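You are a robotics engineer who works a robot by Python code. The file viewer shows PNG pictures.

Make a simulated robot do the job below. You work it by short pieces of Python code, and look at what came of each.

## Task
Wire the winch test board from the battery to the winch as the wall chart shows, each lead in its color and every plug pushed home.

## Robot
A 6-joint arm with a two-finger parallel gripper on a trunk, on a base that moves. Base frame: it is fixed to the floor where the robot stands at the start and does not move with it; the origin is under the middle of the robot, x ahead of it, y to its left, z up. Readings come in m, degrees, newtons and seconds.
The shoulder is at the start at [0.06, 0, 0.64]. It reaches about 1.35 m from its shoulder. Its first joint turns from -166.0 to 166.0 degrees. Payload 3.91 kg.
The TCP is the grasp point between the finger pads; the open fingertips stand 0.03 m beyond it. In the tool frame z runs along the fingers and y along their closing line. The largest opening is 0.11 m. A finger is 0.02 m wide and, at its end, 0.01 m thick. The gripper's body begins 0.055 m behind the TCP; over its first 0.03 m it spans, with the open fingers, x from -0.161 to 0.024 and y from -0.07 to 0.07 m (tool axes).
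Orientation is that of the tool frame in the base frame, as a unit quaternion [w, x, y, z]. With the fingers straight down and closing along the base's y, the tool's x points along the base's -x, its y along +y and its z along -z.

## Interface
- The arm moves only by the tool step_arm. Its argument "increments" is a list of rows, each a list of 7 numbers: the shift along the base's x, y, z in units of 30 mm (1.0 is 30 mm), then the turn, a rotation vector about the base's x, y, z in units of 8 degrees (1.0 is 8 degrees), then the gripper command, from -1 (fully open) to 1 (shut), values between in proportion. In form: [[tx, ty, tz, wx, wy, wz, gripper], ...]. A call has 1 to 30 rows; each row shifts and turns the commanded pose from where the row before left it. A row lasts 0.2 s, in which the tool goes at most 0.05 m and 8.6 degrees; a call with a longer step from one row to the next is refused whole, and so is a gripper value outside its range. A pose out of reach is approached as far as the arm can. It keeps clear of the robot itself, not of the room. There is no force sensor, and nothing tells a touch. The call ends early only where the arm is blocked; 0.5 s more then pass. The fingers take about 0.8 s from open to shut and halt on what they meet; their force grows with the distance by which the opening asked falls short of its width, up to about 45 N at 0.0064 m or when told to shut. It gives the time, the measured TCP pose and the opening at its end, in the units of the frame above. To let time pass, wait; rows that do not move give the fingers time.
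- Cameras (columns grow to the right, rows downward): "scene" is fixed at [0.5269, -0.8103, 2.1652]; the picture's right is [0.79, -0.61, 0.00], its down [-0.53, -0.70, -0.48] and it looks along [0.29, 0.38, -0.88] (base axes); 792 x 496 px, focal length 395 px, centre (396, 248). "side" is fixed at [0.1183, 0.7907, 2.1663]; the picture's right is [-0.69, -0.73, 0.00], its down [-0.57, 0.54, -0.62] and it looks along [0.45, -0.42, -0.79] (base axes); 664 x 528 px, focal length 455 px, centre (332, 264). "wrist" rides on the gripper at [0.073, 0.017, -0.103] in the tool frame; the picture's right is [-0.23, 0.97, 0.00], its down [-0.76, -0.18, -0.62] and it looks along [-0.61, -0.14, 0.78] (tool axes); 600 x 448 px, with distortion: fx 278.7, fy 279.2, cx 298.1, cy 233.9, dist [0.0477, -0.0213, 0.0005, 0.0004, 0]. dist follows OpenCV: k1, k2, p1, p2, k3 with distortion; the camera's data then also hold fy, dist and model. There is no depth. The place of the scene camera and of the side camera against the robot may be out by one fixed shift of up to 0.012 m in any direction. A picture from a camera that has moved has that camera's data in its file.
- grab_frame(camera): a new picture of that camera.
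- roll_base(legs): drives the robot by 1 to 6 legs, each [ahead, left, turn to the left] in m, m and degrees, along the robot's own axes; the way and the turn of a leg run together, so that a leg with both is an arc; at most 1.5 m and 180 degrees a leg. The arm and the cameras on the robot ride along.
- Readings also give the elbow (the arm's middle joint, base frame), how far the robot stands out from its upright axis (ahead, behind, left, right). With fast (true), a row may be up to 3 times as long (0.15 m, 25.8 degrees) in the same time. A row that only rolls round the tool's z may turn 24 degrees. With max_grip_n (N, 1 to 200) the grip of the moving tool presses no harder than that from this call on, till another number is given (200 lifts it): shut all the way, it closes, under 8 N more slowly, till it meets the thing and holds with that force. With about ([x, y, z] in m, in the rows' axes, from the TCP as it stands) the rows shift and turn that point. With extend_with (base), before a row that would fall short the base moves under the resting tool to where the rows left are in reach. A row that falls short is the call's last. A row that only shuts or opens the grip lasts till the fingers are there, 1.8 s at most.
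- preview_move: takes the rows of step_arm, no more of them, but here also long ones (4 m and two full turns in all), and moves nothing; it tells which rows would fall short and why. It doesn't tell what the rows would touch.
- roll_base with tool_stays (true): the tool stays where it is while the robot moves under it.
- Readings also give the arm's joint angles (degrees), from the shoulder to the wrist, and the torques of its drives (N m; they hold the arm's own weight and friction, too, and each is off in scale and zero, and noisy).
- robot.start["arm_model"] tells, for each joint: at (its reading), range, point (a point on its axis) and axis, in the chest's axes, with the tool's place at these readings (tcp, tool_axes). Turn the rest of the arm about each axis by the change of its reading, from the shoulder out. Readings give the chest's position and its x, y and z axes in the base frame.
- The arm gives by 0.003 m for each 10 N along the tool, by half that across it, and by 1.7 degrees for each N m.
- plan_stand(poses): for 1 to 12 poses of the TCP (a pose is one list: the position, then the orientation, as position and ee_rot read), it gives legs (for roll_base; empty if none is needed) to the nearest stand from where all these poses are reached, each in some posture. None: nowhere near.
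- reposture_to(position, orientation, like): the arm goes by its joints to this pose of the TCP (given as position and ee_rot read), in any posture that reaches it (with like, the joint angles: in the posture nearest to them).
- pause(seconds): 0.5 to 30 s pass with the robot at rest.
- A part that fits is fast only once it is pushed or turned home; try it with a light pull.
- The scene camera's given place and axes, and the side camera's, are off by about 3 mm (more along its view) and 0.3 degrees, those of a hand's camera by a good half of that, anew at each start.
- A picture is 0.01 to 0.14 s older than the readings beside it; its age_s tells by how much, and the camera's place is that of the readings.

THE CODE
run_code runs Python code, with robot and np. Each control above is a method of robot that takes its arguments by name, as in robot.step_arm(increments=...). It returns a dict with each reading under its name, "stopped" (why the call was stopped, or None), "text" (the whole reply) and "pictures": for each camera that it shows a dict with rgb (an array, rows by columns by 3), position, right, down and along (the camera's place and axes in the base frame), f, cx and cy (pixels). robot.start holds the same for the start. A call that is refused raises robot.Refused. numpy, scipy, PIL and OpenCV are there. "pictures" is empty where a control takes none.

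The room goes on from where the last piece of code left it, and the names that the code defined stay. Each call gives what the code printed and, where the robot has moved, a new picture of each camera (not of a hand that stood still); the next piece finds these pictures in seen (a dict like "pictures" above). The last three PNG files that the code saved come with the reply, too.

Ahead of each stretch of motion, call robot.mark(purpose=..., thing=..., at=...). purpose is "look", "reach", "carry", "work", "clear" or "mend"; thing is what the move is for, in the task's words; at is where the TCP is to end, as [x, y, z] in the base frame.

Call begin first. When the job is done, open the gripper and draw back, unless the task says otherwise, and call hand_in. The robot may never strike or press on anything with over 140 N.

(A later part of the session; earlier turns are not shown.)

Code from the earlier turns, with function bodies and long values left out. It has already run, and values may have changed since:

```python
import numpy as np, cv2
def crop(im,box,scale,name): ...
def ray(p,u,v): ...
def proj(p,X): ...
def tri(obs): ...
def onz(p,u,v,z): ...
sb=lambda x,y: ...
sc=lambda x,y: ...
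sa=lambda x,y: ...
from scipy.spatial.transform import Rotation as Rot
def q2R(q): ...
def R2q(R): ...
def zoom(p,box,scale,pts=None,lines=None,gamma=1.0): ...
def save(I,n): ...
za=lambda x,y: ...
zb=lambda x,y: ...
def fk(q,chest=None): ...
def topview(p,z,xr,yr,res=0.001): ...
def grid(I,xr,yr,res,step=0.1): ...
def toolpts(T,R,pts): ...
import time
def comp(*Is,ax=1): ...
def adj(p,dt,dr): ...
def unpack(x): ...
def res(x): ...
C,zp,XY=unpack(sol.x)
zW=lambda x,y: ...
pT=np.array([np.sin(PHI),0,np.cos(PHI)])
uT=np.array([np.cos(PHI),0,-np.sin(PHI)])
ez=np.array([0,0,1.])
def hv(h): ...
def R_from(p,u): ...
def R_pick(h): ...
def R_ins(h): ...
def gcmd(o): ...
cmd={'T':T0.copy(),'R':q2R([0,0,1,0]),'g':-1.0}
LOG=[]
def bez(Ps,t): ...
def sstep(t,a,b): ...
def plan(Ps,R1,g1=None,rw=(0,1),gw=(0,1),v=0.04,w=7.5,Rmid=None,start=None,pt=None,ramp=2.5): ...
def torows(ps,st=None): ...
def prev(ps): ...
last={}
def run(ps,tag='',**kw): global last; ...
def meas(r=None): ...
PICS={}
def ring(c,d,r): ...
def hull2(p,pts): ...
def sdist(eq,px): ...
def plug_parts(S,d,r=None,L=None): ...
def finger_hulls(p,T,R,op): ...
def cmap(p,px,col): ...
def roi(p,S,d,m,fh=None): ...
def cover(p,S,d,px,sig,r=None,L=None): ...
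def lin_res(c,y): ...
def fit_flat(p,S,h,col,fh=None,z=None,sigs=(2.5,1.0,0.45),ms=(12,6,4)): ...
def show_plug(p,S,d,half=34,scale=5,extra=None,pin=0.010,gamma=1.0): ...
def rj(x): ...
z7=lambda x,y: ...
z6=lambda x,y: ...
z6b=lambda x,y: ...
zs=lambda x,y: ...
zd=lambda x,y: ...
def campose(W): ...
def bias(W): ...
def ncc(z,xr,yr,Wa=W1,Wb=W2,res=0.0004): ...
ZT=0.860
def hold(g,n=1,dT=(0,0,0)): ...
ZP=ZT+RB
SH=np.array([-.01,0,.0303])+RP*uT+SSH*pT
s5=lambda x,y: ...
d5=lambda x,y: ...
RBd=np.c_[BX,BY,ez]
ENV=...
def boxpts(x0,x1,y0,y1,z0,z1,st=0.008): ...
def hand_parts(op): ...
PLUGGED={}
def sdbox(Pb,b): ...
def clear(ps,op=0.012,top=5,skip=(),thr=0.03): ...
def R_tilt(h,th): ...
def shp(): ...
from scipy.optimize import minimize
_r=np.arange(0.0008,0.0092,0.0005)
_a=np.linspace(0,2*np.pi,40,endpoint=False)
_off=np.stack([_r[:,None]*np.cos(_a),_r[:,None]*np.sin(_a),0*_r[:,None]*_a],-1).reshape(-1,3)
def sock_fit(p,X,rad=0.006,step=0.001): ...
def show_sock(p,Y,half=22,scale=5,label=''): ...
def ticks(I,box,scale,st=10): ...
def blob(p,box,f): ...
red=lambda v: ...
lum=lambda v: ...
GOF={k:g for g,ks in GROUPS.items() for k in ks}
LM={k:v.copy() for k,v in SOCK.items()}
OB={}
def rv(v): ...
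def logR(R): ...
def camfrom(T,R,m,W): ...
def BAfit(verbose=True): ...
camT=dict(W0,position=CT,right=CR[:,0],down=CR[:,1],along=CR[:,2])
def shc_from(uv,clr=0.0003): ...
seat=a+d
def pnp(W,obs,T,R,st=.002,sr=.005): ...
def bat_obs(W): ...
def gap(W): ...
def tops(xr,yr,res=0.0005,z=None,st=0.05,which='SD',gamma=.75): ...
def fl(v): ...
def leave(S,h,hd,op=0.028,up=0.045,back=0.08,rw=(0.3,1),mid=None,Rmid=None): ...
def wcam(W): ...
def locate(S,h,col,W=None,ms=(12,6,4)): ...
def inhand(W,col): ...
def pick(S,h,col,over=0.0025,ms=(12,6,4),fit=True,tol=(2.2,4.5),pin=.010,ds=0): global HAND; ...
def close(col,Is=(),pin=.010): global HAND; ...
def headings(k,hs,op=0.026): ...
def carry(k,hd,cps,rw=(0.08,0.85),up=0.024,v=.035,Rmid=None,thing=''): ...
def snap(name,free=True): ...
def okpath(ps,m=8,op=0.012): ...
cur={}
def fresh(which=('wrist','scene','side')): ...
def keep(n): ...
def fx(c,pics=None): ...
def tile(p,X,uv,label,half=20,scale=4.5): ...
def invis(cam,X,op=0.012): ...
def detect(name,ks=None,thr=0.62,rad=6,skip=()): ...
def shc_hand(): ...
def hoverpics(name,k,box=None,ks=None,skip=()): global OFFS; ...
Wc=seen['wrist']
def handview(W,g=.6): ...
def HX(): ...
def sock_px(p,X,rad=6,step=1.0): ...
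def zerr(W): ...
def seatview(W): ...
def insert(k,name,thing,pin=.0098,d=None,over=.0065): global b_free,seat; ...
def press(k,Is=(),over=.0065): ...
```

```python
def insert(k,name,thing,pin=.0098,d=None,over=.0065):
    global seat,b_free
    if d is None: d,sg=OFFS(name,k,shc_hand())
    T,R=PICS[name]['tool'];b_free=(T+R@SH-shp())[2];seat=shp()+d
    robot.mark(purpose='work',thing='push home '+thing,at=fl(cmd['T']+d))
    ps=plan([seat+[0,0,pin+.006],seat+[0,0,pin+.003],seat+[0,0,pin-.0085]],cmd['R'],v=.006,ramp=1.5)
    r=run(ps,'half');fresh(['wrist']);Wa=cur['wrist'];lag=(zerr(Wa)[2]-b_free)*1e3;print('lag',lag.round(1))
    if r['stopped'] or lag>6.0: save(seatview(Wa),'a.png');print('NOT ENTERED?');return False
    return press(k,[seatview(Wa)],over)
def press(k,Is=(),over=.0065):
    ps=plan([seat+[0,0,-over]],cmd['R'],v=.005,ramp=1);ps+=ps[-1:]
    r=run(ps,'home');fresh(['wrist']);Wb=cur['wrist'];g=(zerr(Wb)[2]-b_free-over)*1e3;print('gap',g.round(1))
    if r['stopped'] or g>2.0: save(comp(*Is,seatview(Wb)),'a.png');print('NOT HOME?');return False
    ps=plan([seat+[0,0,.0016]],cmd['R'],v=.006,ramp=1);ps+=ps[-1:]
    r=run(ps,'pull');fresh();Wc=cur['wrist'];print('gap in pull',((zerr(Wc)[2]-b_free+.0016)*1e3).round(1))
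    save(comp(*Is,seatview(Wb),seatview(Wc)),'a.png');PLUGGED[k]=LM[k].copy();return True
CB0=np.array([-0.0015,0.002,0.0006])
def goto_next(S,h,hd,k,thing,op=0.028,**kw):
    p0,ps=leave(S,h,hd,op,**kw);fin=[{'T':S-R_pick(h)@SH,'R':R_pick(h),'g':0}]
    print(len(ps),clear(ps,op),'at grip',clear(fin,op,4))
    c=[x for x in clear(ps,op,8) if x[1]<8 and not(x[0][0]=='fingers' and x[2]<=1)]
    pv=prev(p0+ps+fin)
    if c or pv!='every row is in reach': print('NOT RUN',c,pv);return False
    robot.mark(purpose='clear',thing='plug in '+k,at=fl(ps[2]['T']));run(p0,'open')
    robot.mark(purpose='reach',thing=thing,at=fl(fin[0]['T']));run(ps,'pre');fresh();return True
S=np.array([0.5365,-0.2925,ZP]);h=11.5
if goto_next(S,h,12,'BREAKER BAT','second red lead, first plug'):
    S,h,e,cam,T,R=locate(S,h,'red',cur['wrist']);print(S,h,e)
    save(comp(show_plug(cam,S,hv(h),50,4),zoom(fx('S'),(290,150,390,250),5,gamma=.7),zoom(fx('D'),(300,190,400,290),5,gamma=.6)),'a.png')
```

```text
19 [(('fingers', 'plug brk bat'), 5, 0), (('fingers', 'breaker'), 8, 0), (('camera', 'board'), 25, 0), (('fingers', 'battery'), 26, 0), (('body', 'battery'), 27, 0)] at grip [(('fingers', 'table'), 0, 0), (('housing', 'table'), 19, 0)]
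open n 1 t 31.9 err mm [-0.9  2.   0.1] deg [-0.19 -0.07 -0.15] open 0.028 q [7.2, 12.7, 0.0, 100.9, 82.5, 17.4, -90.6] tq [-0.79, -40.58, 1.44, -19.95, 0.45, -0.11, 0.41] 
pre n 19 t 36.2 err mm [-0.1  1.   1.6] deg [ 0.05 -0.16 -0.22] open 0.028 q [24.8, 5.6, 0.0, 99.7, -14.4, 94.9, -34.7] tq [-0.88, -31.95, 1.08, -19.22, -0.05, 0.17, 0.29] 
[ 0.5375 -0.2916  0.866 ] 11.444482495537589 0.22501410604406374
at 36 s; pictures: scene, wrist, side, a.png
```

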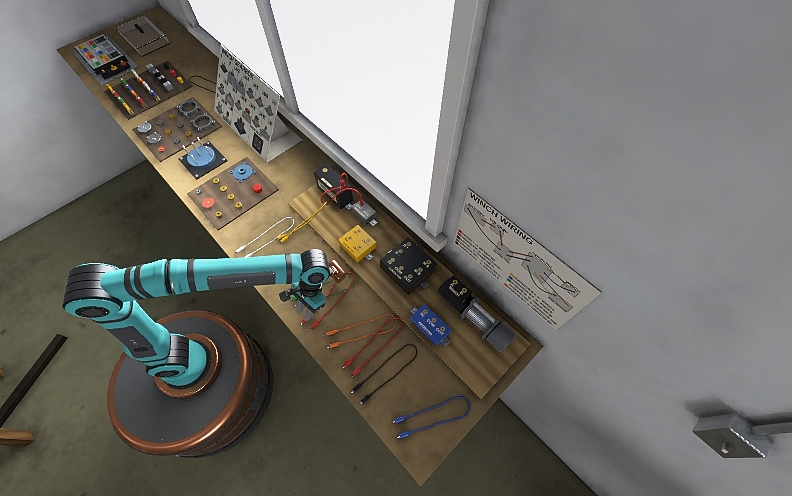

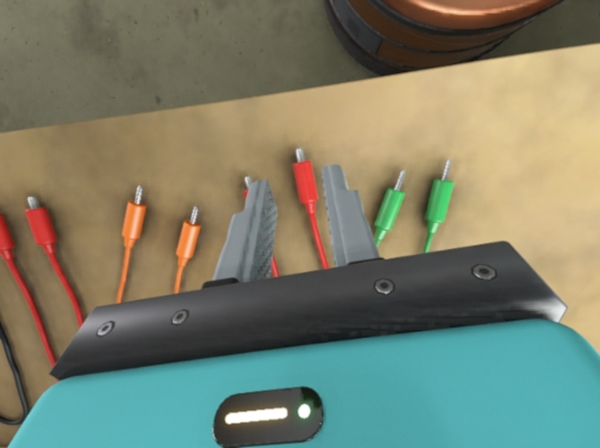

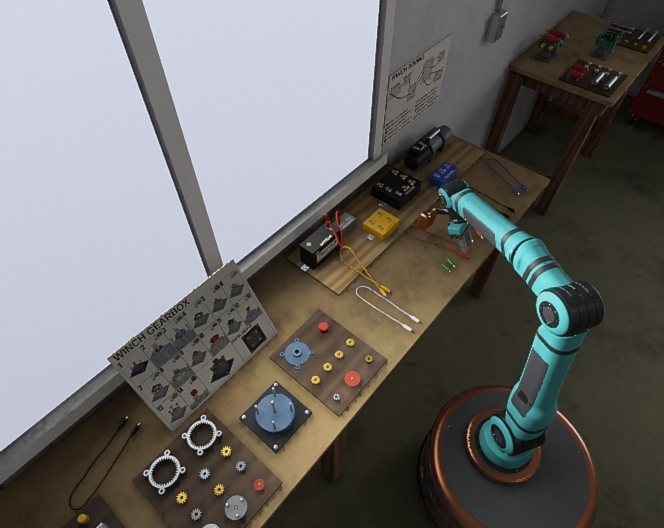

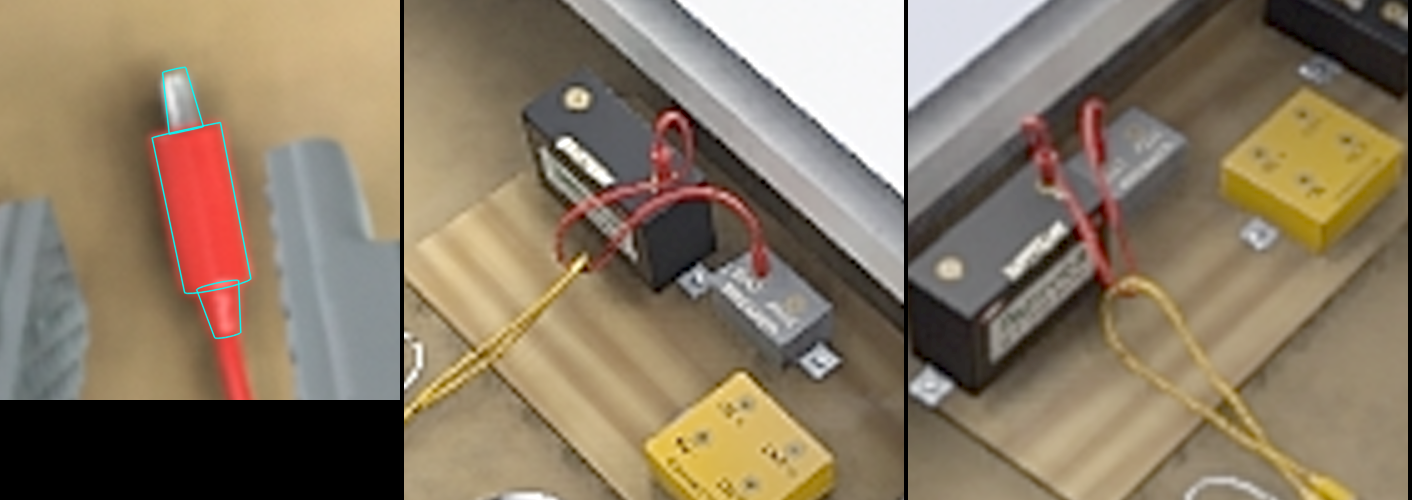

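```python
def locate(S,h,col,W=None,ms=(12,6,4)):
    W=W or cur['wrist'];cam,T,R=wcam(W);fh=finger_hulls(W,*campose(W),last['opening'])
    S2,h2,e=fit_flat(cam,S,h,col,fh,z=S[2] if len(S)>2 else None,ms=ms);return S2,h2,e,cam,T,R
def B2W(u,v,z): return RBd@np.array([u,v,z])
def overview(name='b.png',xr=(0.45,1.05),yr=(-0.55,0.25),res=0.0011): save(tops(xr,yr,res,st=0.1),name)
if pick(S,h,'red'):
    a=shp();goal=B2W(0.765,-0.10,ZT+0.29)
    ps=plan([a+[0,0,.10],goal+[-.10,-.12,-.08],goal],R_tilt(0,18),rw=(.1,1));print(len(ps),clear(ps))
    if okpath(ps):
        robot.mark(purpose='carry',thing='red lead plug to BREAKER AUX',at=fl(LM['brk aux']-R_ins(0)@SH))
        run(ps,'view3');snap('view3');save(detect('view3',rad=5),'c.png');overview()
```

```text
plug [ 0.5375 -0.2916  0.866 ] 11.4 0.22
[(('fingers', 'table'), -2, 0), (('housing', 'table'), 16, 0)]
down n 5 t 37.5 err mm [-0.4  2.9  3.2] deg [ 0.05 -0.16 -0.17] open 0.0281 q [24.7, 6.4, 0.0, 103.6, -14.3, 90.4, -33.5] tq [-0.58, -29.43, 0.61, -16.56, 0.3, -0.15, 0.23] 
at bottom: along -0.8 side -1.1 dh 1.3 e 0.29 corner z 0.8602
close n 1 t 38.1 err mm [-0.2  2.9  3.2] deg [-0.06  0.08 -0.02] open 0.011 q [24.7, 6.5, 0.0, 103.5, -14.3, 90.5, -33.5] tq [-0.97, -27.76, 0.95, -15.7, 0.0, -0.52, 0.32] 
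in hand [-0.39 -0.01]
15 [(('fingers', 'table'), 5, 0), (('housing', 'table'), 24, 0)]
view3 n 15 t 41.7 err mm [0.5 3.5 0.1] deg [-0.28  0.28  0.3 ] open 0.011 q [1.5, 7.4, 0.0, 70.1, 0.4, 84.4, -1.7] tq [-1.05, -34.35, 0.51, -19.15, 0.13, -0.83, 0.31]
at 42 s; pictures: scene, wrist, side, a.png, c.png, b.png
```

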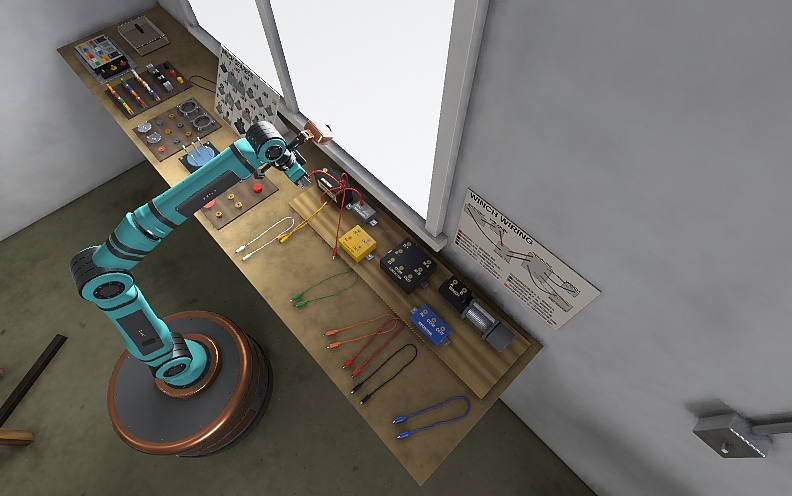

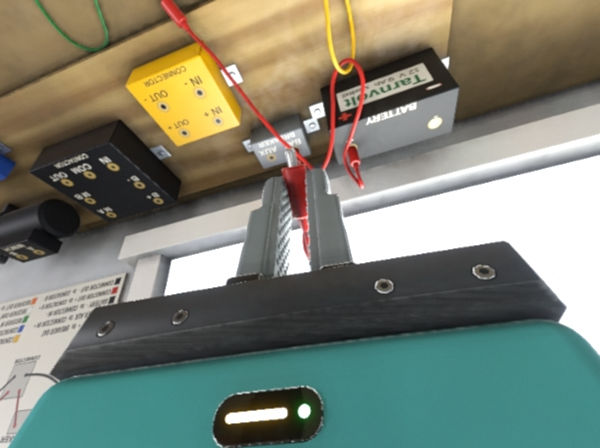

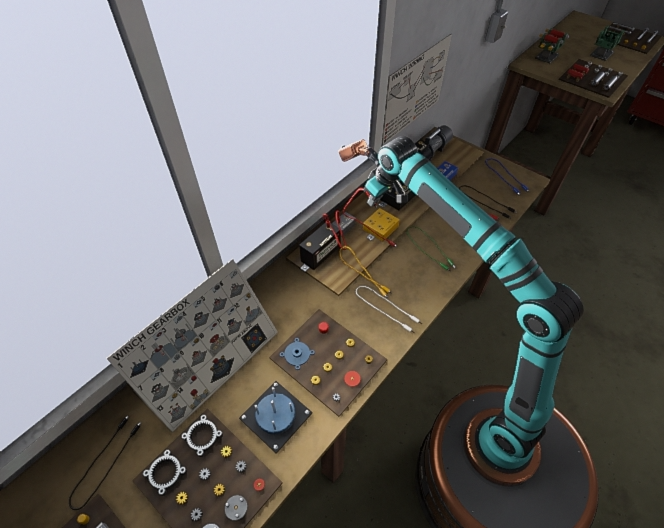

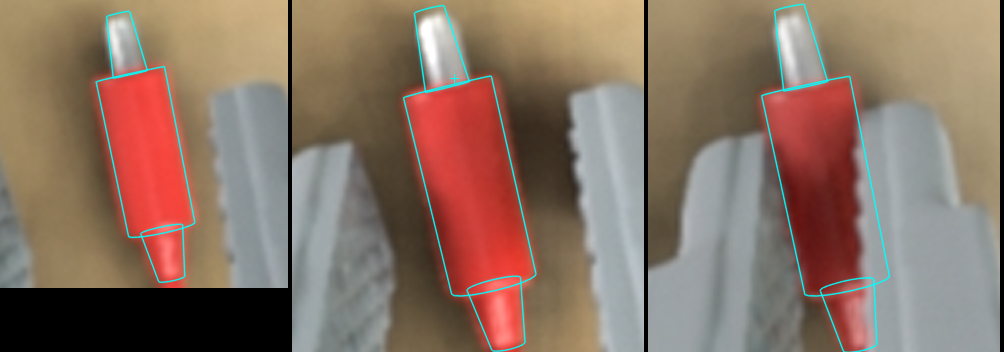

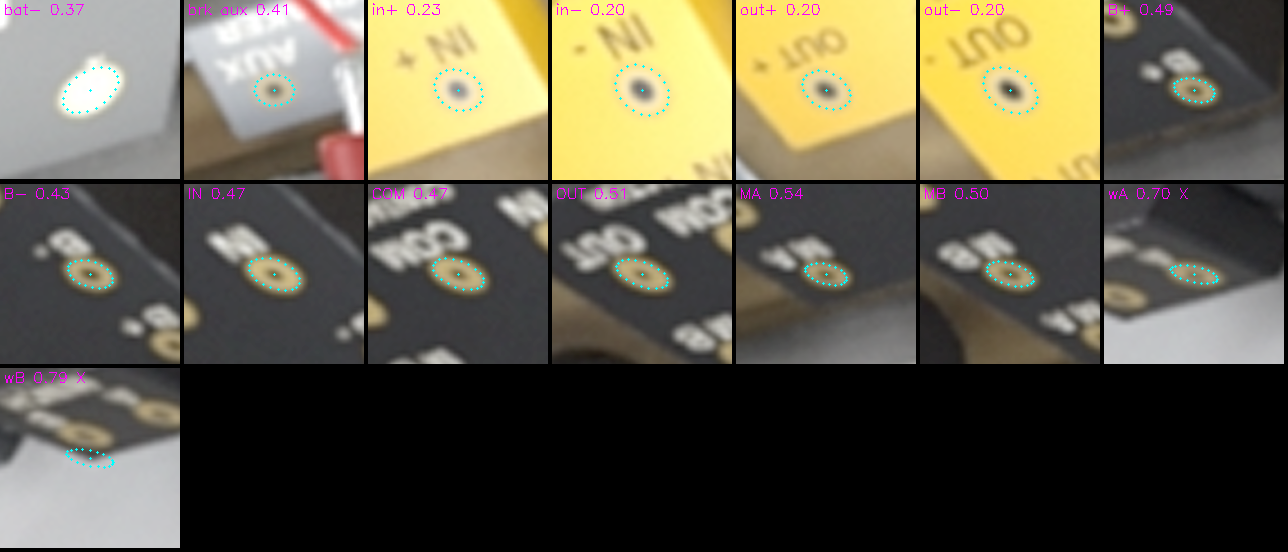

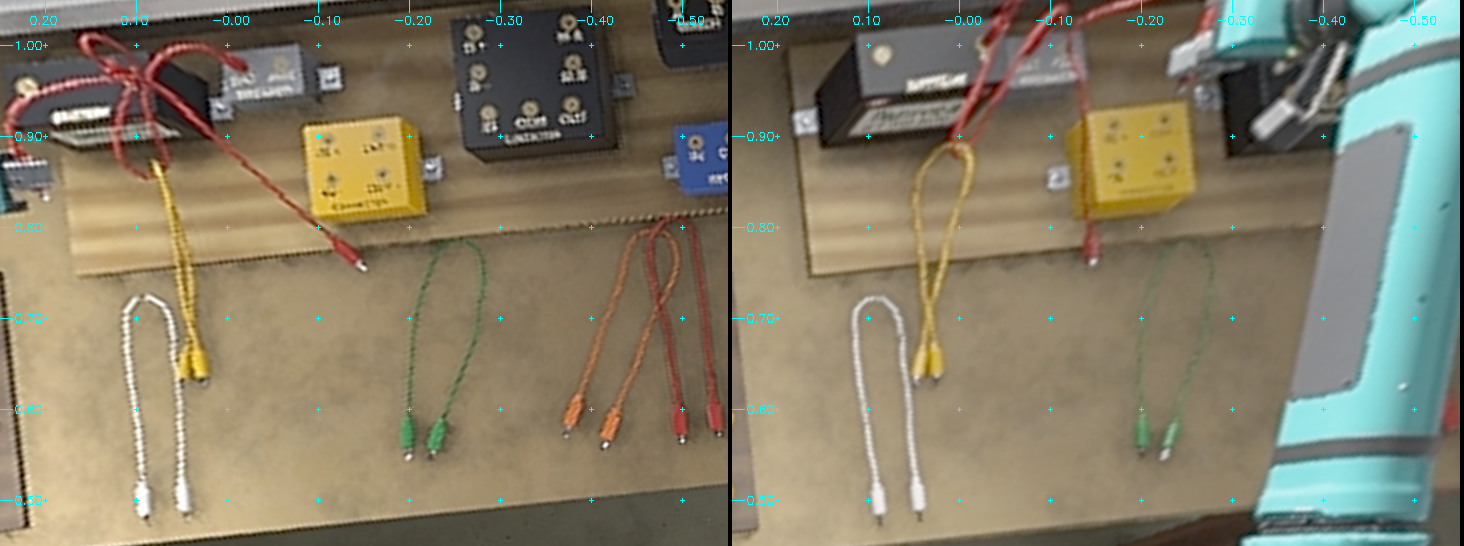

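```python
OFFS=BAfit()
for k in GOF: print(k,(LM[k]@RBd),end='; ')
A=ticks(zoom(fx('S'),(280,150,380,270),7,gamma=.7),(280,150,380,270),7);B=ticks(zoom(fx('D'),(320,160,420,280),7,gamma=.55),(320,160,420,280),7)
save(comp(A,B),'a.png')
cam=PICS['view3']['cam']
def chartview(cam,res=0.0005):
    vs=np.arange(-0.515,-0.95,-res);zs=np.arange(1.31,0.99,-res);V,Z=np.meshgrid(vs,zs)
    pts=np.c_[np.full(V.size,1.04),V.ravel(),Z.ravel()]@RBd.T;uv=proj(cam,pts).astype(np.float32)
    d=pts-cam['position'];uv[(d@cam['along'])/np.linalg.norm(d,axis=1)<.5]=-100
    return cv2.remap(cam['rgb'],uv[:,0].reshape(V.shape),uv[:,1].reshape(V.shape),cv2.INTER_CUBIC)
save(chartview(cam),'b.png')
```

```text
BA rms 0.66 mount [ 0.5  0.2 -2.4 -1.7 -2.4 -1.3] cb [-0.5  2.3  0.6] ep [-0.  0. -0.] bad []
bat- [0.9304 0.0446 0.9682]; bat+ [ 0.9306 -0.0589  0.9682]; brk bat [ 0.9507 -0.1414  0.9116]; brk aux [ 0.9506 -0.1811  0.9116]; in+ [ 0.8649 -0.2251  0.9123]; in- [ 0.8229 -0.225   0.9123]; out+ [ 0.8651 -0.279   0.9123]; out- [ 0.8231 -0.279   0.9123]; B+ [ 0.9557 -0.3963  0.9273]; B- [ 0.9139 -0.3966  0.9273]; IN [ 0.87   -0.4027  0.9273]; COM [ 0.8702 -0.4464  0.9273]; OUT [ 0.8701 -0.4901  0.9273]; MA [ 0.9559 -0.4963  0.9273]; MB [ 0.914  -0.4962  0.9273]; wA [ 0.9462 -0.6199  0.9806]; wB [ 0.9459 -0.6608  0.9806]; rIN [ 0.8244 -0.6126  0.9076]; rCOM [ 0.8247 -0.6517  0.9076]; rOUT [ 0.8252 -0.6914  0.9076];
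at 42 s; pictures: a.png, b.png
```

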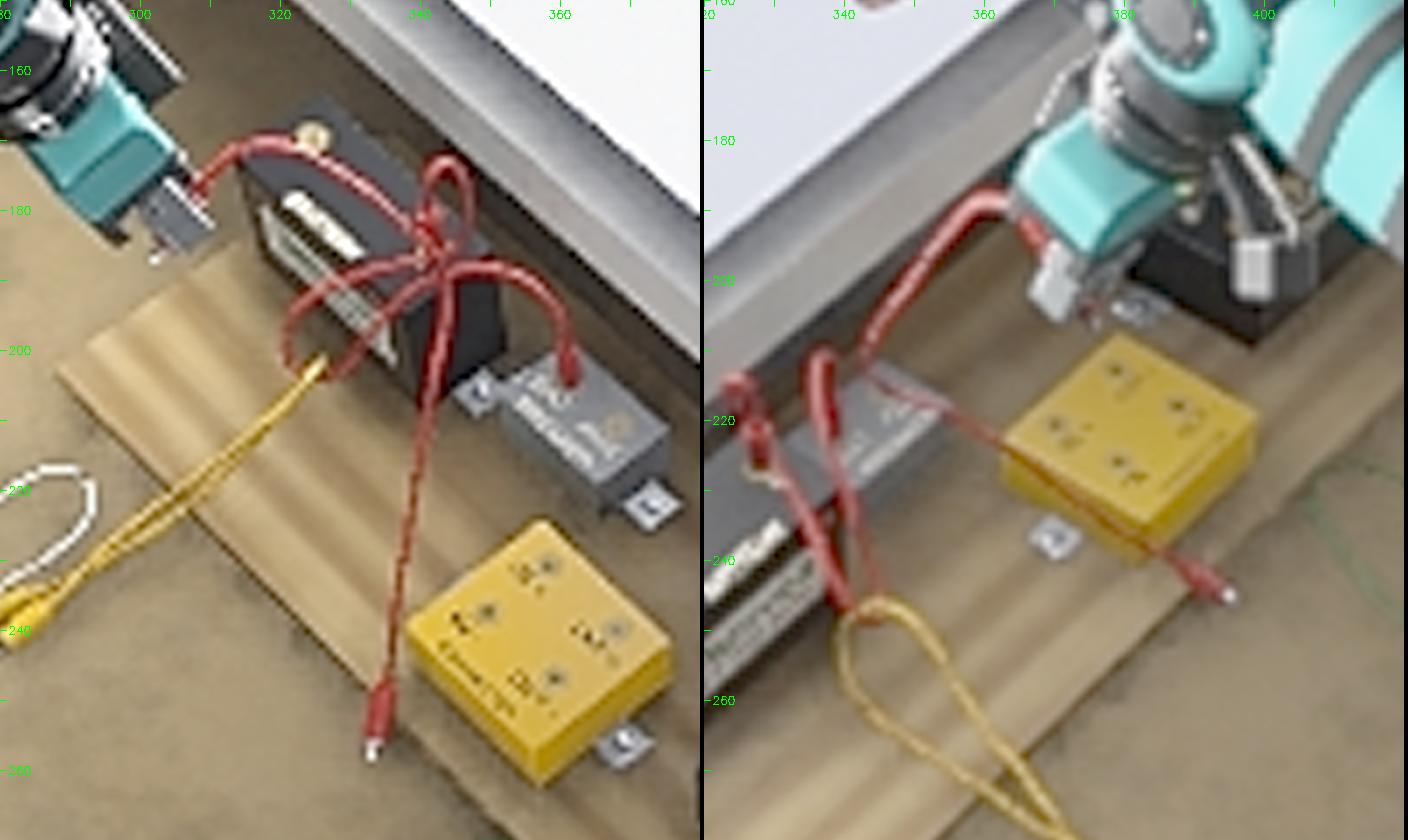

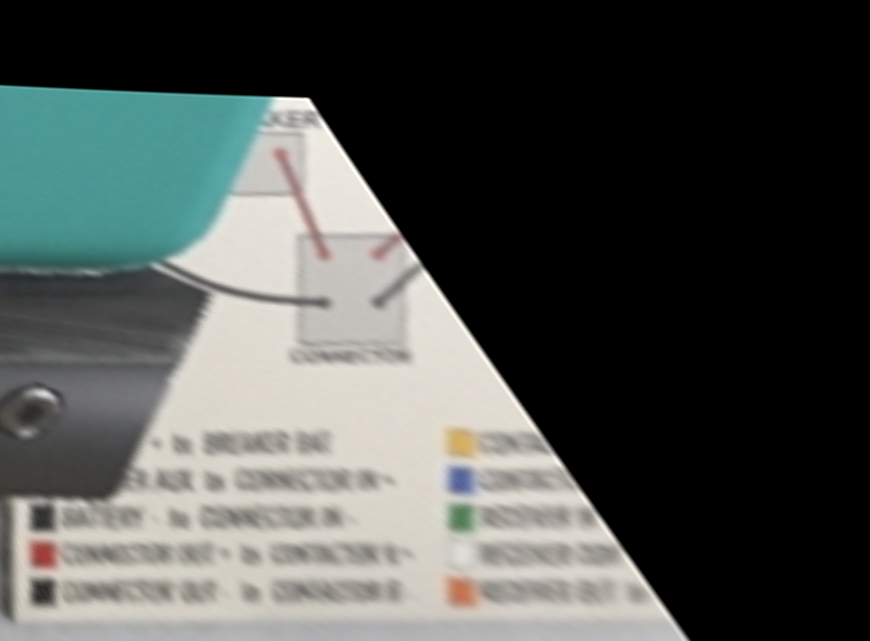

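```python
import shutil,os;print(shutil.which('gcc'),shutil.which('cc'),os.cpu_count())
from scipy.interpolate import splprep,splev
WP={'Lg':0.07,'mp':0.5,'mu':0.6,'L':0.45}
def rope_init(S1,h1,mid,S2,h2,L=None):
    """S1: plug that gets gripped, S2: free plug; mid: xy points of the wire between them"""
    a=S1+hv(h1)*.036;b=S2+hv(h2)*.036
    P_=np.array([a,a+hv(h1)*.02]+[[*m,ZT+.002] if len(m)==2 else m for m in mid]+[b+hv(h2)*.02,b])
    tck,u=splprep(P_.T,s=0,k=2);c=np.array(splev(np.linspace(0,1,500),tck)).T;s_=np.r_[0,np.cumsum(np.linalg.norm(np.diff(c,axis=0),axis=1))]
    w=np.array([np.interp(np.linspace(0,s_[-1],26),s_,c[:,i]) for i in range(3)]).T
    return np.r_[[S1,S1+hv(h1)*.018],w,[S2+hv(h2)*.018,S2]],s_[-1]
def rope_sim(x,path,wp=None,fixed_end=False,settle=0.6,dt=3e-4,boxes=('board','battery','breaker','connector','contactor','receiver','winchtop','winch','sill')):
    """path: list of (shoulder, direction to the wire), 0.2 s apart"""
    wp=wp or WP;x=x@RBd;N=len(x);l=np.r_[.018,.018,np.full(N-5,wp['L']/(N-5)),.018,.018]
    m=np.full(N,l[5]);m[-3:]+=wp['mp']*np.array([.15,.45,.4]);rad=np.full(N,.0018);rad[-3:]=[.003,.006,.006]
    kb=np.full(N-2,9.81*wp['Lg']**3/l[5]);kb[-1]*=12;ks=0.30*l[5]/dt**2
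    lo=np.array([ENV[b][0::2] for b in boxes]+[[-5,-5,0]]);hi=np.array([ENV[b][1::2] for b in boxes]+[[5,5,ZT]])
    Pp=np.array([[p[0]@RBd,p[1]@RBd] for p in path]);v=np.zeros_like(x);n=int(((len(path)-1)*.2+settle)/dt);xe=x[-3:].copy();ar=np.arange(N)
    hist=[]
    for i in range(n):
        t=min(i*dt/.2,len(path)-1-1e-9) if len(path)>1 else 0;j=int(t);f=t-j;Q=Pp[j]*(1-f)+Pp[min(j+1,len(path)-1)]*f
        x[:3]=Q[0]+np.outer([0,.018,.036],Q[1]/np.linalg.norm(Q[1]))
        if fixed_end: x[-3:]=xe
        e=x[1:]-x[:-1];le=np.sqrt((e*e).sum(1));u=e/le[:,None];F=np.zeros_like(x)
        dv=v[1:]-v[:-1];fs=(ks*(le-l)+.15*l[5]/dt*(dv*u).sum(1))[:,None]*u
        c=(u[1:]*u[:-1]).sum(1)[:,None];fs[1:]-=kb[:,None]*(u[:-1]-c*u[1:])/le[1:,None];fs[:-1]-=kb[:,None]*(u[1:]-c*u[:-1])/le[:-1,None]
        F[:-1]+=fs;F[1:]-=fs;v+=F/m[:,None]*dt;v[:,2]-=9.81*dt;v*=1-4*dt
        if i%6==0:
            d=np.maximum(lo[None]-x[:,None],x[:,None]-hi[None]);dp=np.maximum(d,0);sd=np.sqrt((dp*dp).sum(2))+np.minimum(d.max(2),0);b=sd.argmin(1);sdm=sd[ar,b]
            nn=x-np.clip(x,lo[b],hi[b]);ln=np.linalg.norm(nn,axis=1);ins=ln<1e-9;nn[ins]=ez;nn/=np.where(ins,1,ln)[:,None];c0=(nn*x).sum(1)-sdm+rad
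        pen=c0-(nn*(x+v*dt)).sum(1);k=pen>0
        if k.any():
            jn=np.minimum(pen[k]/dt,.3+np.abs((v[k]*nn[k]).sum(1)));vk=v[k]+jn[:,None]*nn[k];vt=vk-(vk*nn[k]).sum(1)[:,None]*nn[k];s_=np.sqrt((vt*vt).sum(1))+1e-12
            v[k]=vk-vt*np.minimum(1,wp['mu']*jn/s_)[:,None]
        v[:3]=0;x=x+v*dt
        if i%int(.2/dt)==0: hist.append(x@RBd.T)
    return x@RBd.T,hist
def ppath(ps,st=None): return [(p['T']+p['R']@SH+CB0,-p['R']@pT) for p in ([st] if st else [])+list(ps)]
def freeplug(x): d=x[-3]-x[-1];return x[-1].round(3),round(float(np.degrees(np.arctan2(d[1],d[0])))),round(float(np.degrees(np.arcsin(d[2]/np.linalg.norm(d)))))
x2,L2=rope_init(np.array([.5375,-.2916,ZP]),11.4,[(.655,-.262),(.72,-.231),(.76,-.232),(.772,-.25),(.755,-.272),(.67,-.30)],np.array([.555,-.330,ZP]),14.8);print(L2)
st3=[l for l in LOG if l['tag']=='close'][-1]['cmd'];path3=ppath(ps,st3)
t=time.time();res={}
for Lg in(.07,.09,.11):
    res[Lg]=rope_sim(x2,path3,dict(WP,Lg=Lg))[0];print(Lg,freeplug(res[Lg]),time.time()-t)
save(comp(zoom(fx('S'),(280,150,380,280),6,None,list(res.values()),.7),zoom(fx('D'),(320,160,420,290),6,None,list(res.values()),.55)),'a.png')
print(tri([(C['S'],280+376/7,150+735/7),(C['D'],320+(1222-704)/7,160+590/7)]),tri([(C['S'],280+386/7,150+678/7),(C['D'],320+(1180-704)/7,160+563/7)]))
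```

```text
None None 2
0.42374564179696705
0.07 (array([ 0.614, -0.279,  0.866]), 47, 0) 0.8556621074676514
0.09 (array([ 0.634, -0.264,  0.866]), 45, 3) 1.6420888900756836
0.11 (array([ 0.656, -0.258,  0.866]), 41, 13) 2.5335450172424316
(array([ 0.7642, -0.1433,  0.8704]), [1.1, 1.1]) (array([ 0.7832, -0.1278,  0.8889]), [0.7, 0.7])
at 42 s; pictures: a.png
```

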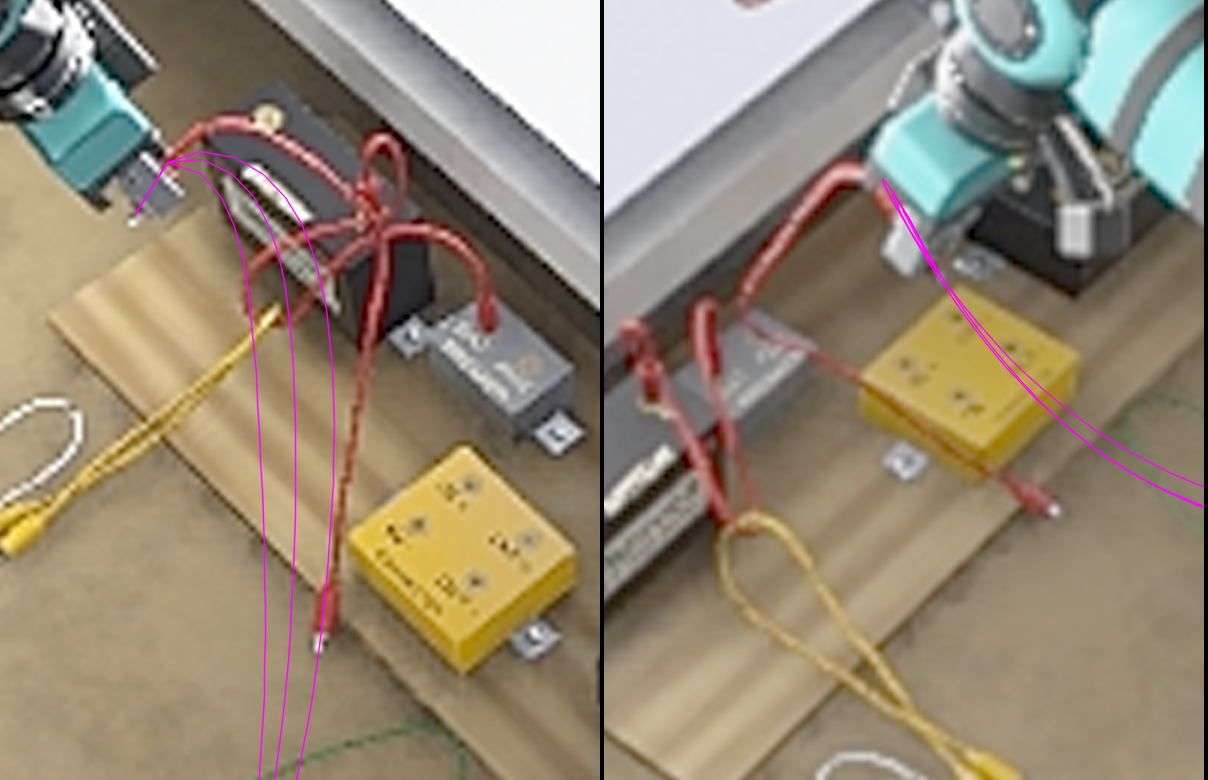

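```python
def dens(p,n=300):
    p=np.array(p,float);tck,u=splprep(p.T,s=0,k=2);return np.array(splev(np.linspace(0,1,n),tck)).T
def recon(ps_,pd_):
    a=dens(ps_,120);b=dens(pd_,120)
    ra=[ray(C['S'],*u) for u in a];rb=[ray(C['D'],*u) for u in b];o1,o2=ra[0][0],rb[0][0]
    d1=np.array([r[1] for r in ra]);d2=np.array([r[1] for r in rb]);n=np.cross(d1[:,None],d2[None]);D=np.abs(n@(o2-o1))/np.linalg.norm(n,axis=2)
    A=np.full((121,121),1e9);A[0,0]=0
    for i in range(120):
        for j in range(120): A[i+1,j+1]=D[i,j]**2+min(A[i,j],A[i,j+1]+2e-6,A[i+1,j]+2e-6)
    i=j=120;pp=[]
    while i>0 and j>0:
        pp.append((i-1,j-1));k=np.argmin([A[i-1,j-1],A[i-1,j]+2e-6,A[i,j-1]+2e-6]);i-=k<2;j-=k!=1
    return np.array([tri([(C['S'],*a[i]),(C['D'],*b[j])])[0] for i,j in pp[::-1]])
p1=np.array([(200,185),(215,165),(240,147),(275,143),(320,158),(370,192),(415,228),(440,262),(444,300),(430,400),(412,520),(395,630),(386,678)])/7+[280,150]
p2=(np.array([(1040,240),(1015,210),(990,198),(960,212),(920,265),(885,320),(864,358),(875,380),(930,403),(1000,445),(1080,500),(1180,563)])-[704,0])/7+[320,160]
Wr=recon(p1,p2);from scipy.ndimage import gaussian_filter1d
Ws=gaussian_filter1d(Wr,3,axis=0,mode='nearest');sl_=np.r_[0,np.cumsum(np.linalg.norm(np.diff(Ws,axis=0),axis=1))]
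for s_ in np.arange(0,sl_[-1],.03): print(round(s_,2),np.array([np.interp(s_,sl_,Ws[:,i]) for i in range(3)]).round(3))
print(sl_[-1],shp()+CB0)
```

```text
0.0 [ 0.804 -0.018  1.178]
0.03 [ 0.832 -0.02   1.18 ]
0.06 [ 0.854 -0.024  1.16 ]
0.09 [ 0.869 -0.021  1.134]
0.12 [ 0.881 -0.021  1.107]
0.15 [ 0.893 -0.021  1.08 ]
0.18 [ 0.904 -0.018  1.052]
0.21 [ 0.909 -0.016  1.023]
0.24 [ 0.898 -0.031  1.   ]
0.27 [ 0.879 -0.049  0.986]
0.3 [ 0.86  -0.064  0.968]
0.33 [ 0.843 -0.078  0.948]
0.36 [ 0.825 -0.093  0.929]
0.39 [ 0.806 -0.109  0.911]
0.42 [ 0.788 -0.124  0.893]
0.42419780885478436 [ 0.7697 -0.0195  1.1506]
at 42 s; pictures: none, as the robot has not moved
```

```python
def skew(v):
    K=np.zeros(v.shape[:-1]+(3,3));K[...,0,1]=-v[...,2];K[...,0,2]=v[...,1];K[...,1,0]=v[...,2];K[...,1,2]=-v[...,0];K[...,2,0]=-v[...,1];K[...,2,1]=v[...,0];return K
def expm(w):
    th=np.linalg.norm(w,axis=-1)[...,None,None]+1e-12;K=skew(w)/th;return np.eye(3)+np.sin(th)*K+(1-np.cos(th))*K@K
NS=20
def chain_from(pts,R0_,L=0.43):
    """pts: dense curve from the taper end of the held plug to the free plug's shoulder; frames have x along the wire"""
    s_=np.r_[0,np.cumsum(np.linalg.norm(np.diff(pts,axis=0),axis=1))];ss=np.r_[np.linspace(0,s_[-1]-.036,NS+1),s_[-1]]
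    x=np.array([np.interp(ss,s_,pts[:,i]) for i in range(3)]).T;u=np.diff(x,axis=0);ln=np.linalg.norm(u,axis=1);u/=ln[:,None]
    Rl=[];F=R0_
    for d in u:
        a=np.cross(F[:,0],d);sn=np.linalg.norm(a);G=expm(a/(sn+1e-12)*np.arctan2(sn,F[:,0]@d))@F;Rl.append(F.T@G);F=G
    return {'Rl':np.array(Rl),'l':ln}
PF=np.c_[-pT,np.cross(uT,-pT),uT]     # plug frame in the tool frame
def basepose(p): return p['T']+p['R']@(SH-pT*.036)+CB0,p['R']@PF
def chain_fk(ch,Rl,b,Rb):
    n=len(Rl);F=np.empty((n+1,3,3));F[0]=Rb
    for i in range(n): F[i+1]=F[i]@Rl[i]
    x=b+np.r_[[np.zeros(3)],np.cumsum(F[1:,:,0]*ch['l'][:,None],0)];d=F[-1][:,0]
    return np.r_[x,[x[-1]-d*.027,x[-1]+d*.009]],F   # joints.., shoulder, body rear, pin tip
CP={'M0':0.012,'k':0.0002,'mp':0.4,'mu':0.5}
def envsd(x,boxes):
    xb=x@RBd;lo=np.array([ENV[b][0::2] for b in boxes]+[[-5,-5,0]]);hi=np.array([ENV[b][1::2] for b in boxes]+[[5,5,ZT]])
    d=np.maximum(lo[None]-xb[:,None],xb[:,None]-hi[None]);sd=np.sqrt((np.maximum(d,0)**2).sum(2))+np.minimum(d.max(2),0);b=sd.argmin(1);ar=np.arange(len(x))
    nn=xb-np.clip(xb,lo[b],hi[b]);ln=np.linalg.norm(nn,axis=1)
    for j in np.where(ln<1e-9)[0]:
        dd=d[j,b[j]].copy();dd[2]=xb[j,2]-hi[b[j],2];a=dd.argmax();nn[j]=np.eye(3)[a]*(1 if a==2 or xb[j,a]>(lo[b[j],a]+hi[b[j],a])/2 else -1);ln[j]=1
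    return sd[ar,b],(nn/ln[:,None])@RBd.T
def chain_sim(ch,poses,cp=None,pin_end=False,step=0.008,boxes=('board','battery','breaker','connector','contactor','receiver','winchtop','winch','sill'),iters=7):
    cp=cp or CP;Rl=ch['Rl'].copy();n=len(Rl);l=ch['l'];M=n+3
    m=np.r_[np.full(n,l[0]),cp['mp']*.55,cp['mp']*.45,0];rad=np.r_[np.full(n,.0018),.006,.006,.002]
    mask=(np.arange(n)[None,:]<np.minimum(np.arange(M),n)[:,None]).astype(float)
    B=[basepose(p) for p in poses];seq=[]
    for (b0,R0_),(b1,R1_) in zip(B[:-1],B[1:]):
        w=logR(R1_@R0_.T);k=max(1,int(np.ceil(max(np.linalg.norm(b1-b0)/step,np.linalg.norm(w)/.06))))
        seq+=[(b0+(b1-b0)*t,expm(w*t)@R0_) for t in np.arange(1,k+1)/k]
    seq+=[B[-1]]*6;x,F=chain_fk(ch,Rl,*B[0]);xe=x[-3:].copy();Nf=np.where(envsd(x,boxes)[0]<rad+.001,m,0);Kc=300.;hist=[]
    for b,Rb in seq:
        xp=x.copy();R_=Rl.copy();w=np.zeros((n,3));th0=Rot.from_matrix(Rl).as_rotvec()
        for it in range(iters):
            x,F=chain_fk(ch,R_,b,Rb)
            J=(-skew(x[:,None]-x[None,:n])@F[None,:n])*mask[:,:,None,None];J=J.transpose(0,2,1,3).reshape(M,3,3*n)
            sd,nn=envsd(x,boxes);pen=rad-sd;dx=x-xp;dt_=dx-(dx*nn).sum(1)[:,None]*nn
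            eps=max(.02*.35**it,3e-4);cw=cp['M0']/np.maximum(np.linalg.norm(w,axis=1),eps)+.002
            cf=cp['mu']*Nf/np.maximum(np.linalg.norm(dt_,axis=1),max(.004*.4**it,1e-4))
            NN=nn[:,:,None]*nn[:,None,:];visc=(m+.01)*8
            A0=cf[:,None,None]*(np.eye(3)-NN)+visc[:,None,None]*np.eye(3);g0=m[:,None]*ez+cf[:,None]*dt_+visc[:,None]*dx
            if pin_end: A0[-3:]+=2000*np.eye(3);g0[-3:]+=2000*(x[-3:]-xe)
            kk=cp['k']/l[0];act=pen>-2e-4;J2=J.reshape(-1,3*n)
            for _ in range(3):
                A=A0+(act*Kc)[:,None,None]*NN;g=g0-(act*Kc*pen)[:,None]*nn
                H_=J2.T@(A@J).reshape(-1,3*n)+np.diag(np.repeat(cw+kk,3));dw=-np.linalg.solve(H_,J2.T@g.ravel()+(cw[:,None]*w+kk*(th0+w)).ravel())
                pn=pen-((J@dw)*nn).sum(1);a2=pn>0
                if (a2==act).all(): break
                act=a2
            Nf=.5*Nf+.5*np.minimum(Kc*np.maximum(pn,0)*act,1.5);dw=dw.reshape(n,3);dw*=min(1,.25/(np.abs(dw).max()+1e-9));w+=dw;R_=expm(w)@Rl
        Rl=R_;x,F=chain_fk(ch,Rl,b,Rb);hist.append(x[:n+1])
    return x[:n+1],dict(ch,Rl=Rl),hist
def freeplug(x): d=x[-2]-x[-1];return x[-1].round(3),round(float(np.degrees(np.arctan2(d[1],d[0])))),round(float(np.degrees(np.arcsin(d[2]/np.linalg.norm(d)))))
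def lead_init(S1,h1,mid,S2,h2):
    a=S1+hv(h1)*.036;b=S2+hv(h2)*.036
    P_=np.array([a,a+hv(h1)*.03]+[[*m,ZT+.003] if len(m)==2 else m for m in mid]+[b+hv(h2)*.03,b]);c=np.r_[dens(P_,400),[S2]]
    ch=chain_from(c,R_pick(h1)@PF);print('L',ch['l'][:-1].sum().round(3));return ch
ch2=lead_init(np.array([.5375,-.2916,ZP]),11.4,[(.655,-.262),(.72,-.231),(.765,-.232),(.777,-.25),(.76,-.274),(.67,-.30)],np.array([.555,-.330,ZP]),14.8)
st3=dict(st3,T=st3['T']+[0,0,.002]);poses3=[st3]+ps;ps3=ps
Wm=np.array([np.interp(np.linspace(0,sl_[-1],NS+1),sl_,Ws[:,i]) for i in range(3)]).T
t=time.time()
for M0 in(.004,.01,.02,.04):
    for k in(.0001,.0005):
        x,_,_=chain_sim(ch2,poses3,dict(CP,M0=M0,k=k));print(M0,k,freeplug(x),np.sqrt(((x[:-1]-Wm)**2).sum(1).mean()).round(3),round(time.time()-t,1))
```

```text
L 0.433
0.004 0.0001 (array([ 0.622, -0.26 ,  0.865]), 50, 3) 0.145 0.3
0.004 0.0005 (array([ 0.644, -0.246,  0.865]), 45, 12) 0.118 0.6
0.01 0.0001 (array([ 0.621, -0.254,  0.865]), 47, 21) 0.14 0.8
0.01 0.0005 (array([ 0.643, -0.242,  0.865]), 43, 23) 0.115 1.1
0.02 0.0001 (array([ 0.643, -0.231,  0.865]), 41, 24) 0.114 1.2
0.02 0.0005 (array([ 0.666, -0.226,  0.865]), 39, 26) 0.093 1.4
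0.04 0.0001 (array([ 0.704, -0.165,  0.866]), 27, 31) 0.051 1.6
0.04 0.0005 (array([ 0.73 , -0.174,  0.866]), 28, 33) 0.041 1.7
at 42 s; pictures: none, as the robot has not moved
```

```python
def score(cp):
    x,_,_=chain_sim(ch2,poses3,cp);return np.sqrt(((x[:-1]-Wm)**2).sum(1).mean()),x
rg=np.random.default_rng(0);out=[]
t=time.time()
while time.time()-t<40:
    cp={'M0':np.exp(rg.uniform(np.log(.02),np.log(.12))),'k':np.exp(rg.uniform(np.log(3e-5),np.log(1.5e-3))),'mp':np.exp(rg.uniform(np.log(.15),np.log(1.2))),'mu':rg.uniform(.2,.9)}
    e,x=score(cp);out.append((e,cp,x))
out.sort(key=lambda o:o[0])
for e,cp,x in out[:8]: print(round(e,3),{k:round(float(v),5) for k,v in cp.items()},freeplug(x))
L=[o[2] for o in out[:3]]
save(comp(zoom(fx('S'),(280,150,380,280),5,None,L,.7),zoom(fx('D'),(320,160,420,290),5,None,L,.55)),'a.png')
```

```text
0.024 {'M0': 0.06147, 'k': 4e-05, 'mp': 0.7435, 'mu': 0.28638} (array([ 0.75 , -0.113,  0.866]), 18, 38)
0.025 {'M0': 0.06688, 'k': 0.0001, 'mp': 0.65778, 'mu': 0.52225} (array([ 0.757, -0.124,  0.866]), 19, 40)
0.026 {'M0': 0.07256, 'k': 3e-05, 'mp': 0.72542, 'mu': 0.55893} (array([ 0.753, -0.125,  0.866]), 19, 40)
0.026 {'M0': 0.03399, 'k': 0.00028, 'mp': 0.20195, 'mu': 0.20962} (array([ 0.765, -0.106,  0.867]), 19, 38)
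0.026 {'M0': 0.04397, 'k': 0.00062, 'mp': 0.42509, 'mu': 0.32835} (array([ 0.761, -0.147,  0.866]), 25, 37)
0.026 {'M0': 0.04129, 'k': 7e-05, 'mp': 0.18115, 'mu': 0.60623} (array([ 0.739, -0.107,  0.867]), 13, 37)
0.027 {'M0': 0.04339, 'k': 0.00022, 'mp': 0.22482, 'mu': 0.74596} (array([ 0.746, -0.133,  0.866]), 19, 37)
0.027 {'M0': 0.05569, 'k': 0.00011, 'mp': 0.51618, 'mu': 0.43654} (array([ 0.745, -0.128,  0.866]), 19, 38)
at 42 s; pictures: a.png
```

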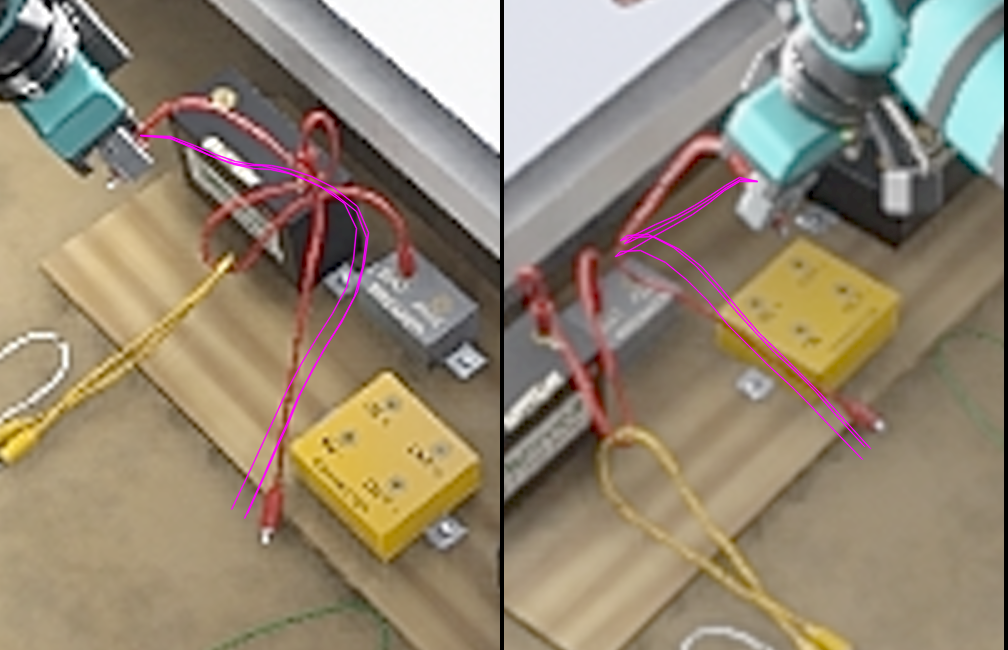

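```python
def chain_sim(ch,poses,cp=None,pin_end=False,step=0.008,boxes=('board','battery','breaker','connector','contactor','receiver','winchtop','winch','sill'),iters=7):
    cp=cp or CP;Rl=ch['Rl'].copy();n=len(Rl);l=ch['l'];M=n+3
    if 'rest' not in ch: ch=dict(ch,rest=Rot.from_matrix(Rl).as_rotvec())
    rest=ch['rest']*cp.get('al',0)
    m=np.r_[np.full(n,l[0]),cp['mp']*.55,cp['mp']*.45,0];rad=np.r_[np.full(n,.0018),.006,.006,.002]
    mask=(np.arange(n)[None,:]<np.minimum(np.arange(M),n)[:,None]).astype(float)
    B=[basepose(p) for p in poses];seq=[]
    for (b0,R0_),(b1,R1_) in zip(B[:-1],B[1:]):
        w=logR(R1_@R0_.T);k=max(1,int(np.ceil(max(np.linalg.norm(b1-b0)/step,np.linalg.norm(w)/.06))))
        seq+=[(b0+(b1-b0)*t,expm(w*t)@R0_) for t in np.arange(1,k+1)/k]
    seq+=[B[-1]]*6;x,F=chain_fk(ch,Rl,*B[0]);xe=x[-3:].copy();Nf=np.where(envsd(x,boxes)[0]<rad+.001,m,0);Kc=300.;hist=[]
    for b,Rb in seq:
        xp=x.copy();R_=Rl.copy();w=np.zeros((n,3));th0=Rot.from_matrix(Rl).as_rotvec()
        for it in range(iters):
            x,F=chain_fk(ch,R_,b,Rb)
            J=(-skew(x[:,None]-x[None,:n])@F[None,:n])*mask[:,:,None,None];J=J.transpose(0,2,1,3).reshape(M,3,3*n)
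            sd,nn=envsd(x,boxes);pen=rad-sd;dx=x-xp;dt_=dx-(dx*nn).sum(1)[:,None]*nn
            eps=max(.02*.35**it,3e-4);cw=cp['M0']/np.maximum(np.linalg.norm(w,axis=1),eps)+.002
            cf=cp['mu']*Nf/np.maximum(np.linalg.norm(dt_,axis=1),max(.004*.4**it,1e-4))
            NN=nn[:,:,None]*nn[:,None,:];visc=(m+.01)*8
            A0=cf[:,None,None]*(np.eye(3)-NN)+visc[:,None,None]*np.eye(3);g0=m[:,None]*ez+cf[:,None]*dt_+visc[:,None]*dx
            if pin_end: A0[-3:]+=2000*np.eye(3);g0[-3:]+=2000*(x[-3:]-xe)
            kk=cp['k']/l[0];act=pen>-2e-4;J2=J.reshape(-1,3*n);th=th0+w;a_=np.linalg.norm(th,axis=1)+1e-9;ex=np.maximum(a_-cp.get('lim',9),0);kl=.5
            for _ in range(3):
                A=A0+(act*Kc)[:,None,None]*NN;g=g0-(act*Kc*pen)[:,None]*nn
                H_=J2.T@(A@J).reshape(-1,3*n)+np.diag(np.repeat(cw+kk+kl*(ex>0),3));dw=-np.linalg.solve(H_,J2.T@g.ravel()+(cw[:,None]*w+kk*(th-rest)+(kl*ex/a_)[:,None]*th).ravel())
                pn=pen-((J@dw)*nn).sum(1);a2=pn>0
                if (a2==act).all(): break
                act=a2
            Nf=.5*Nf+.5*np.minimum(Kc*np.maximum(pn,0)*act,1.5);dw=dw.reshape(n,3);dw*=min(1,.25/(np.abs(dw).max()+1e-9));w+=dw;R_=expm(w)@Rl
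        Rl=R_;x,F=chain_fk(ch,Rl,b,Rb);hist.append(x[:n+1])
    return x[:n+1],dict(ch,Rl=Rl),hist
lo_=np.log([.003,3e-5,.1,.2,.02,.4]);hi_=np.log([.1,4e-3,1.2,1.0,1.0,1.2]);nm_=['M0','k','mp','mu','al','lim']
out=[];t=time.time()
while time.time()-t<100:
    if len(out)<150: z=rg.uniform(lo_,hi_);z[4]=np.log(rg.choice([.02,1,1]))
    else: z=np.clip(sorted(out,key=lambda o:o[0])[rg.integers(8)][3]+rg.normal(0,.08,6)*(hi_-lo_),lo_,hi_)
    cp=dict(zip(nm_,np.exp(z)));e,x=score(cp);out.append((e,cp,x,z))
out.sort(key=lambda o:o[0]);print(len(out))
for e,cp,x,z in out[:8]: print(round(e,3),{k:round(float(v),5) for k,v in cp.items()},freeplug(x))
L=[o[2] for o in out[:3]]
save(comp(zoom(fx('S'),(280,150,380,280),5,None,L,.7),zoom(fx('D'),(320,160,420,290),5,None,L,.55)),'a.png')
```

```text
551
0.007 {'M0': 0.00464, 'k': 0.00088, 'mp': 0.10434, 'mu': 0.40643, 'al': 1.0, 'lim': 0.49975} (array([ 0.765, -0.151,  0.867]), 39, 38)
0.007 {'M0': 0.00775, 'k': 0.00048, 'mp': 0.10847, 'mu': 0.34983, 'al': 1.0, 'lim': 0.4265} (array([ 0.762, -0.143,  0.867]), 35, 37)
0.007 {'M0': 0.00667, 'k': 0.00057, 'mp': 0.10454, 'mu': 0.4349, 'al': 1.0, 'lim': 0.44283} (array([ 0.761, -0.149,  0.867]), 36, 37)
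0.007 {'M0': 0.00814, 'k': 0.00061, 'mp': 0.123, 'mu': 0.37374, 'al': 1.0, 'lim': 0.46829} (array([ 0.762, -0.142,  0.867]), 34, 38)
0.007 {'M0': 0.00673, 'k': 0.00078, 'mp': 0.10021, 'mu': 0.48629, 'al': 1.0, 'lim': 0.4931} (array([ 0.763, -0.146,  0.867]), 36, 38)
0.007 {'M0': 0.00874, 'k': 0.00061, 'mp': 0.12286, 'mu': 0.42597, 'al': 1.0, 'lim': 0.48189} (array([ 0.761, -0.141,  0.867]), 34, 37)
0.007 {'M0': 0.00835, 'k': 0.00065, 'mp': 0.10695, 'mu': 0.48849, 'al': 1.0, 'lim': 0.49219} (array([ 0.761, -0.143,  0.867]), 34, 37)
0.007 {'M0': 0.00629, 'k': 0.0008, 'mp': 0.1, 'mu': 0.48754, 'al': 1.0, 'lim': 0.48183} (array([ 0.765, -0.147,  0.867]), 36, 38)
at 42 s; pictures: a.png
```

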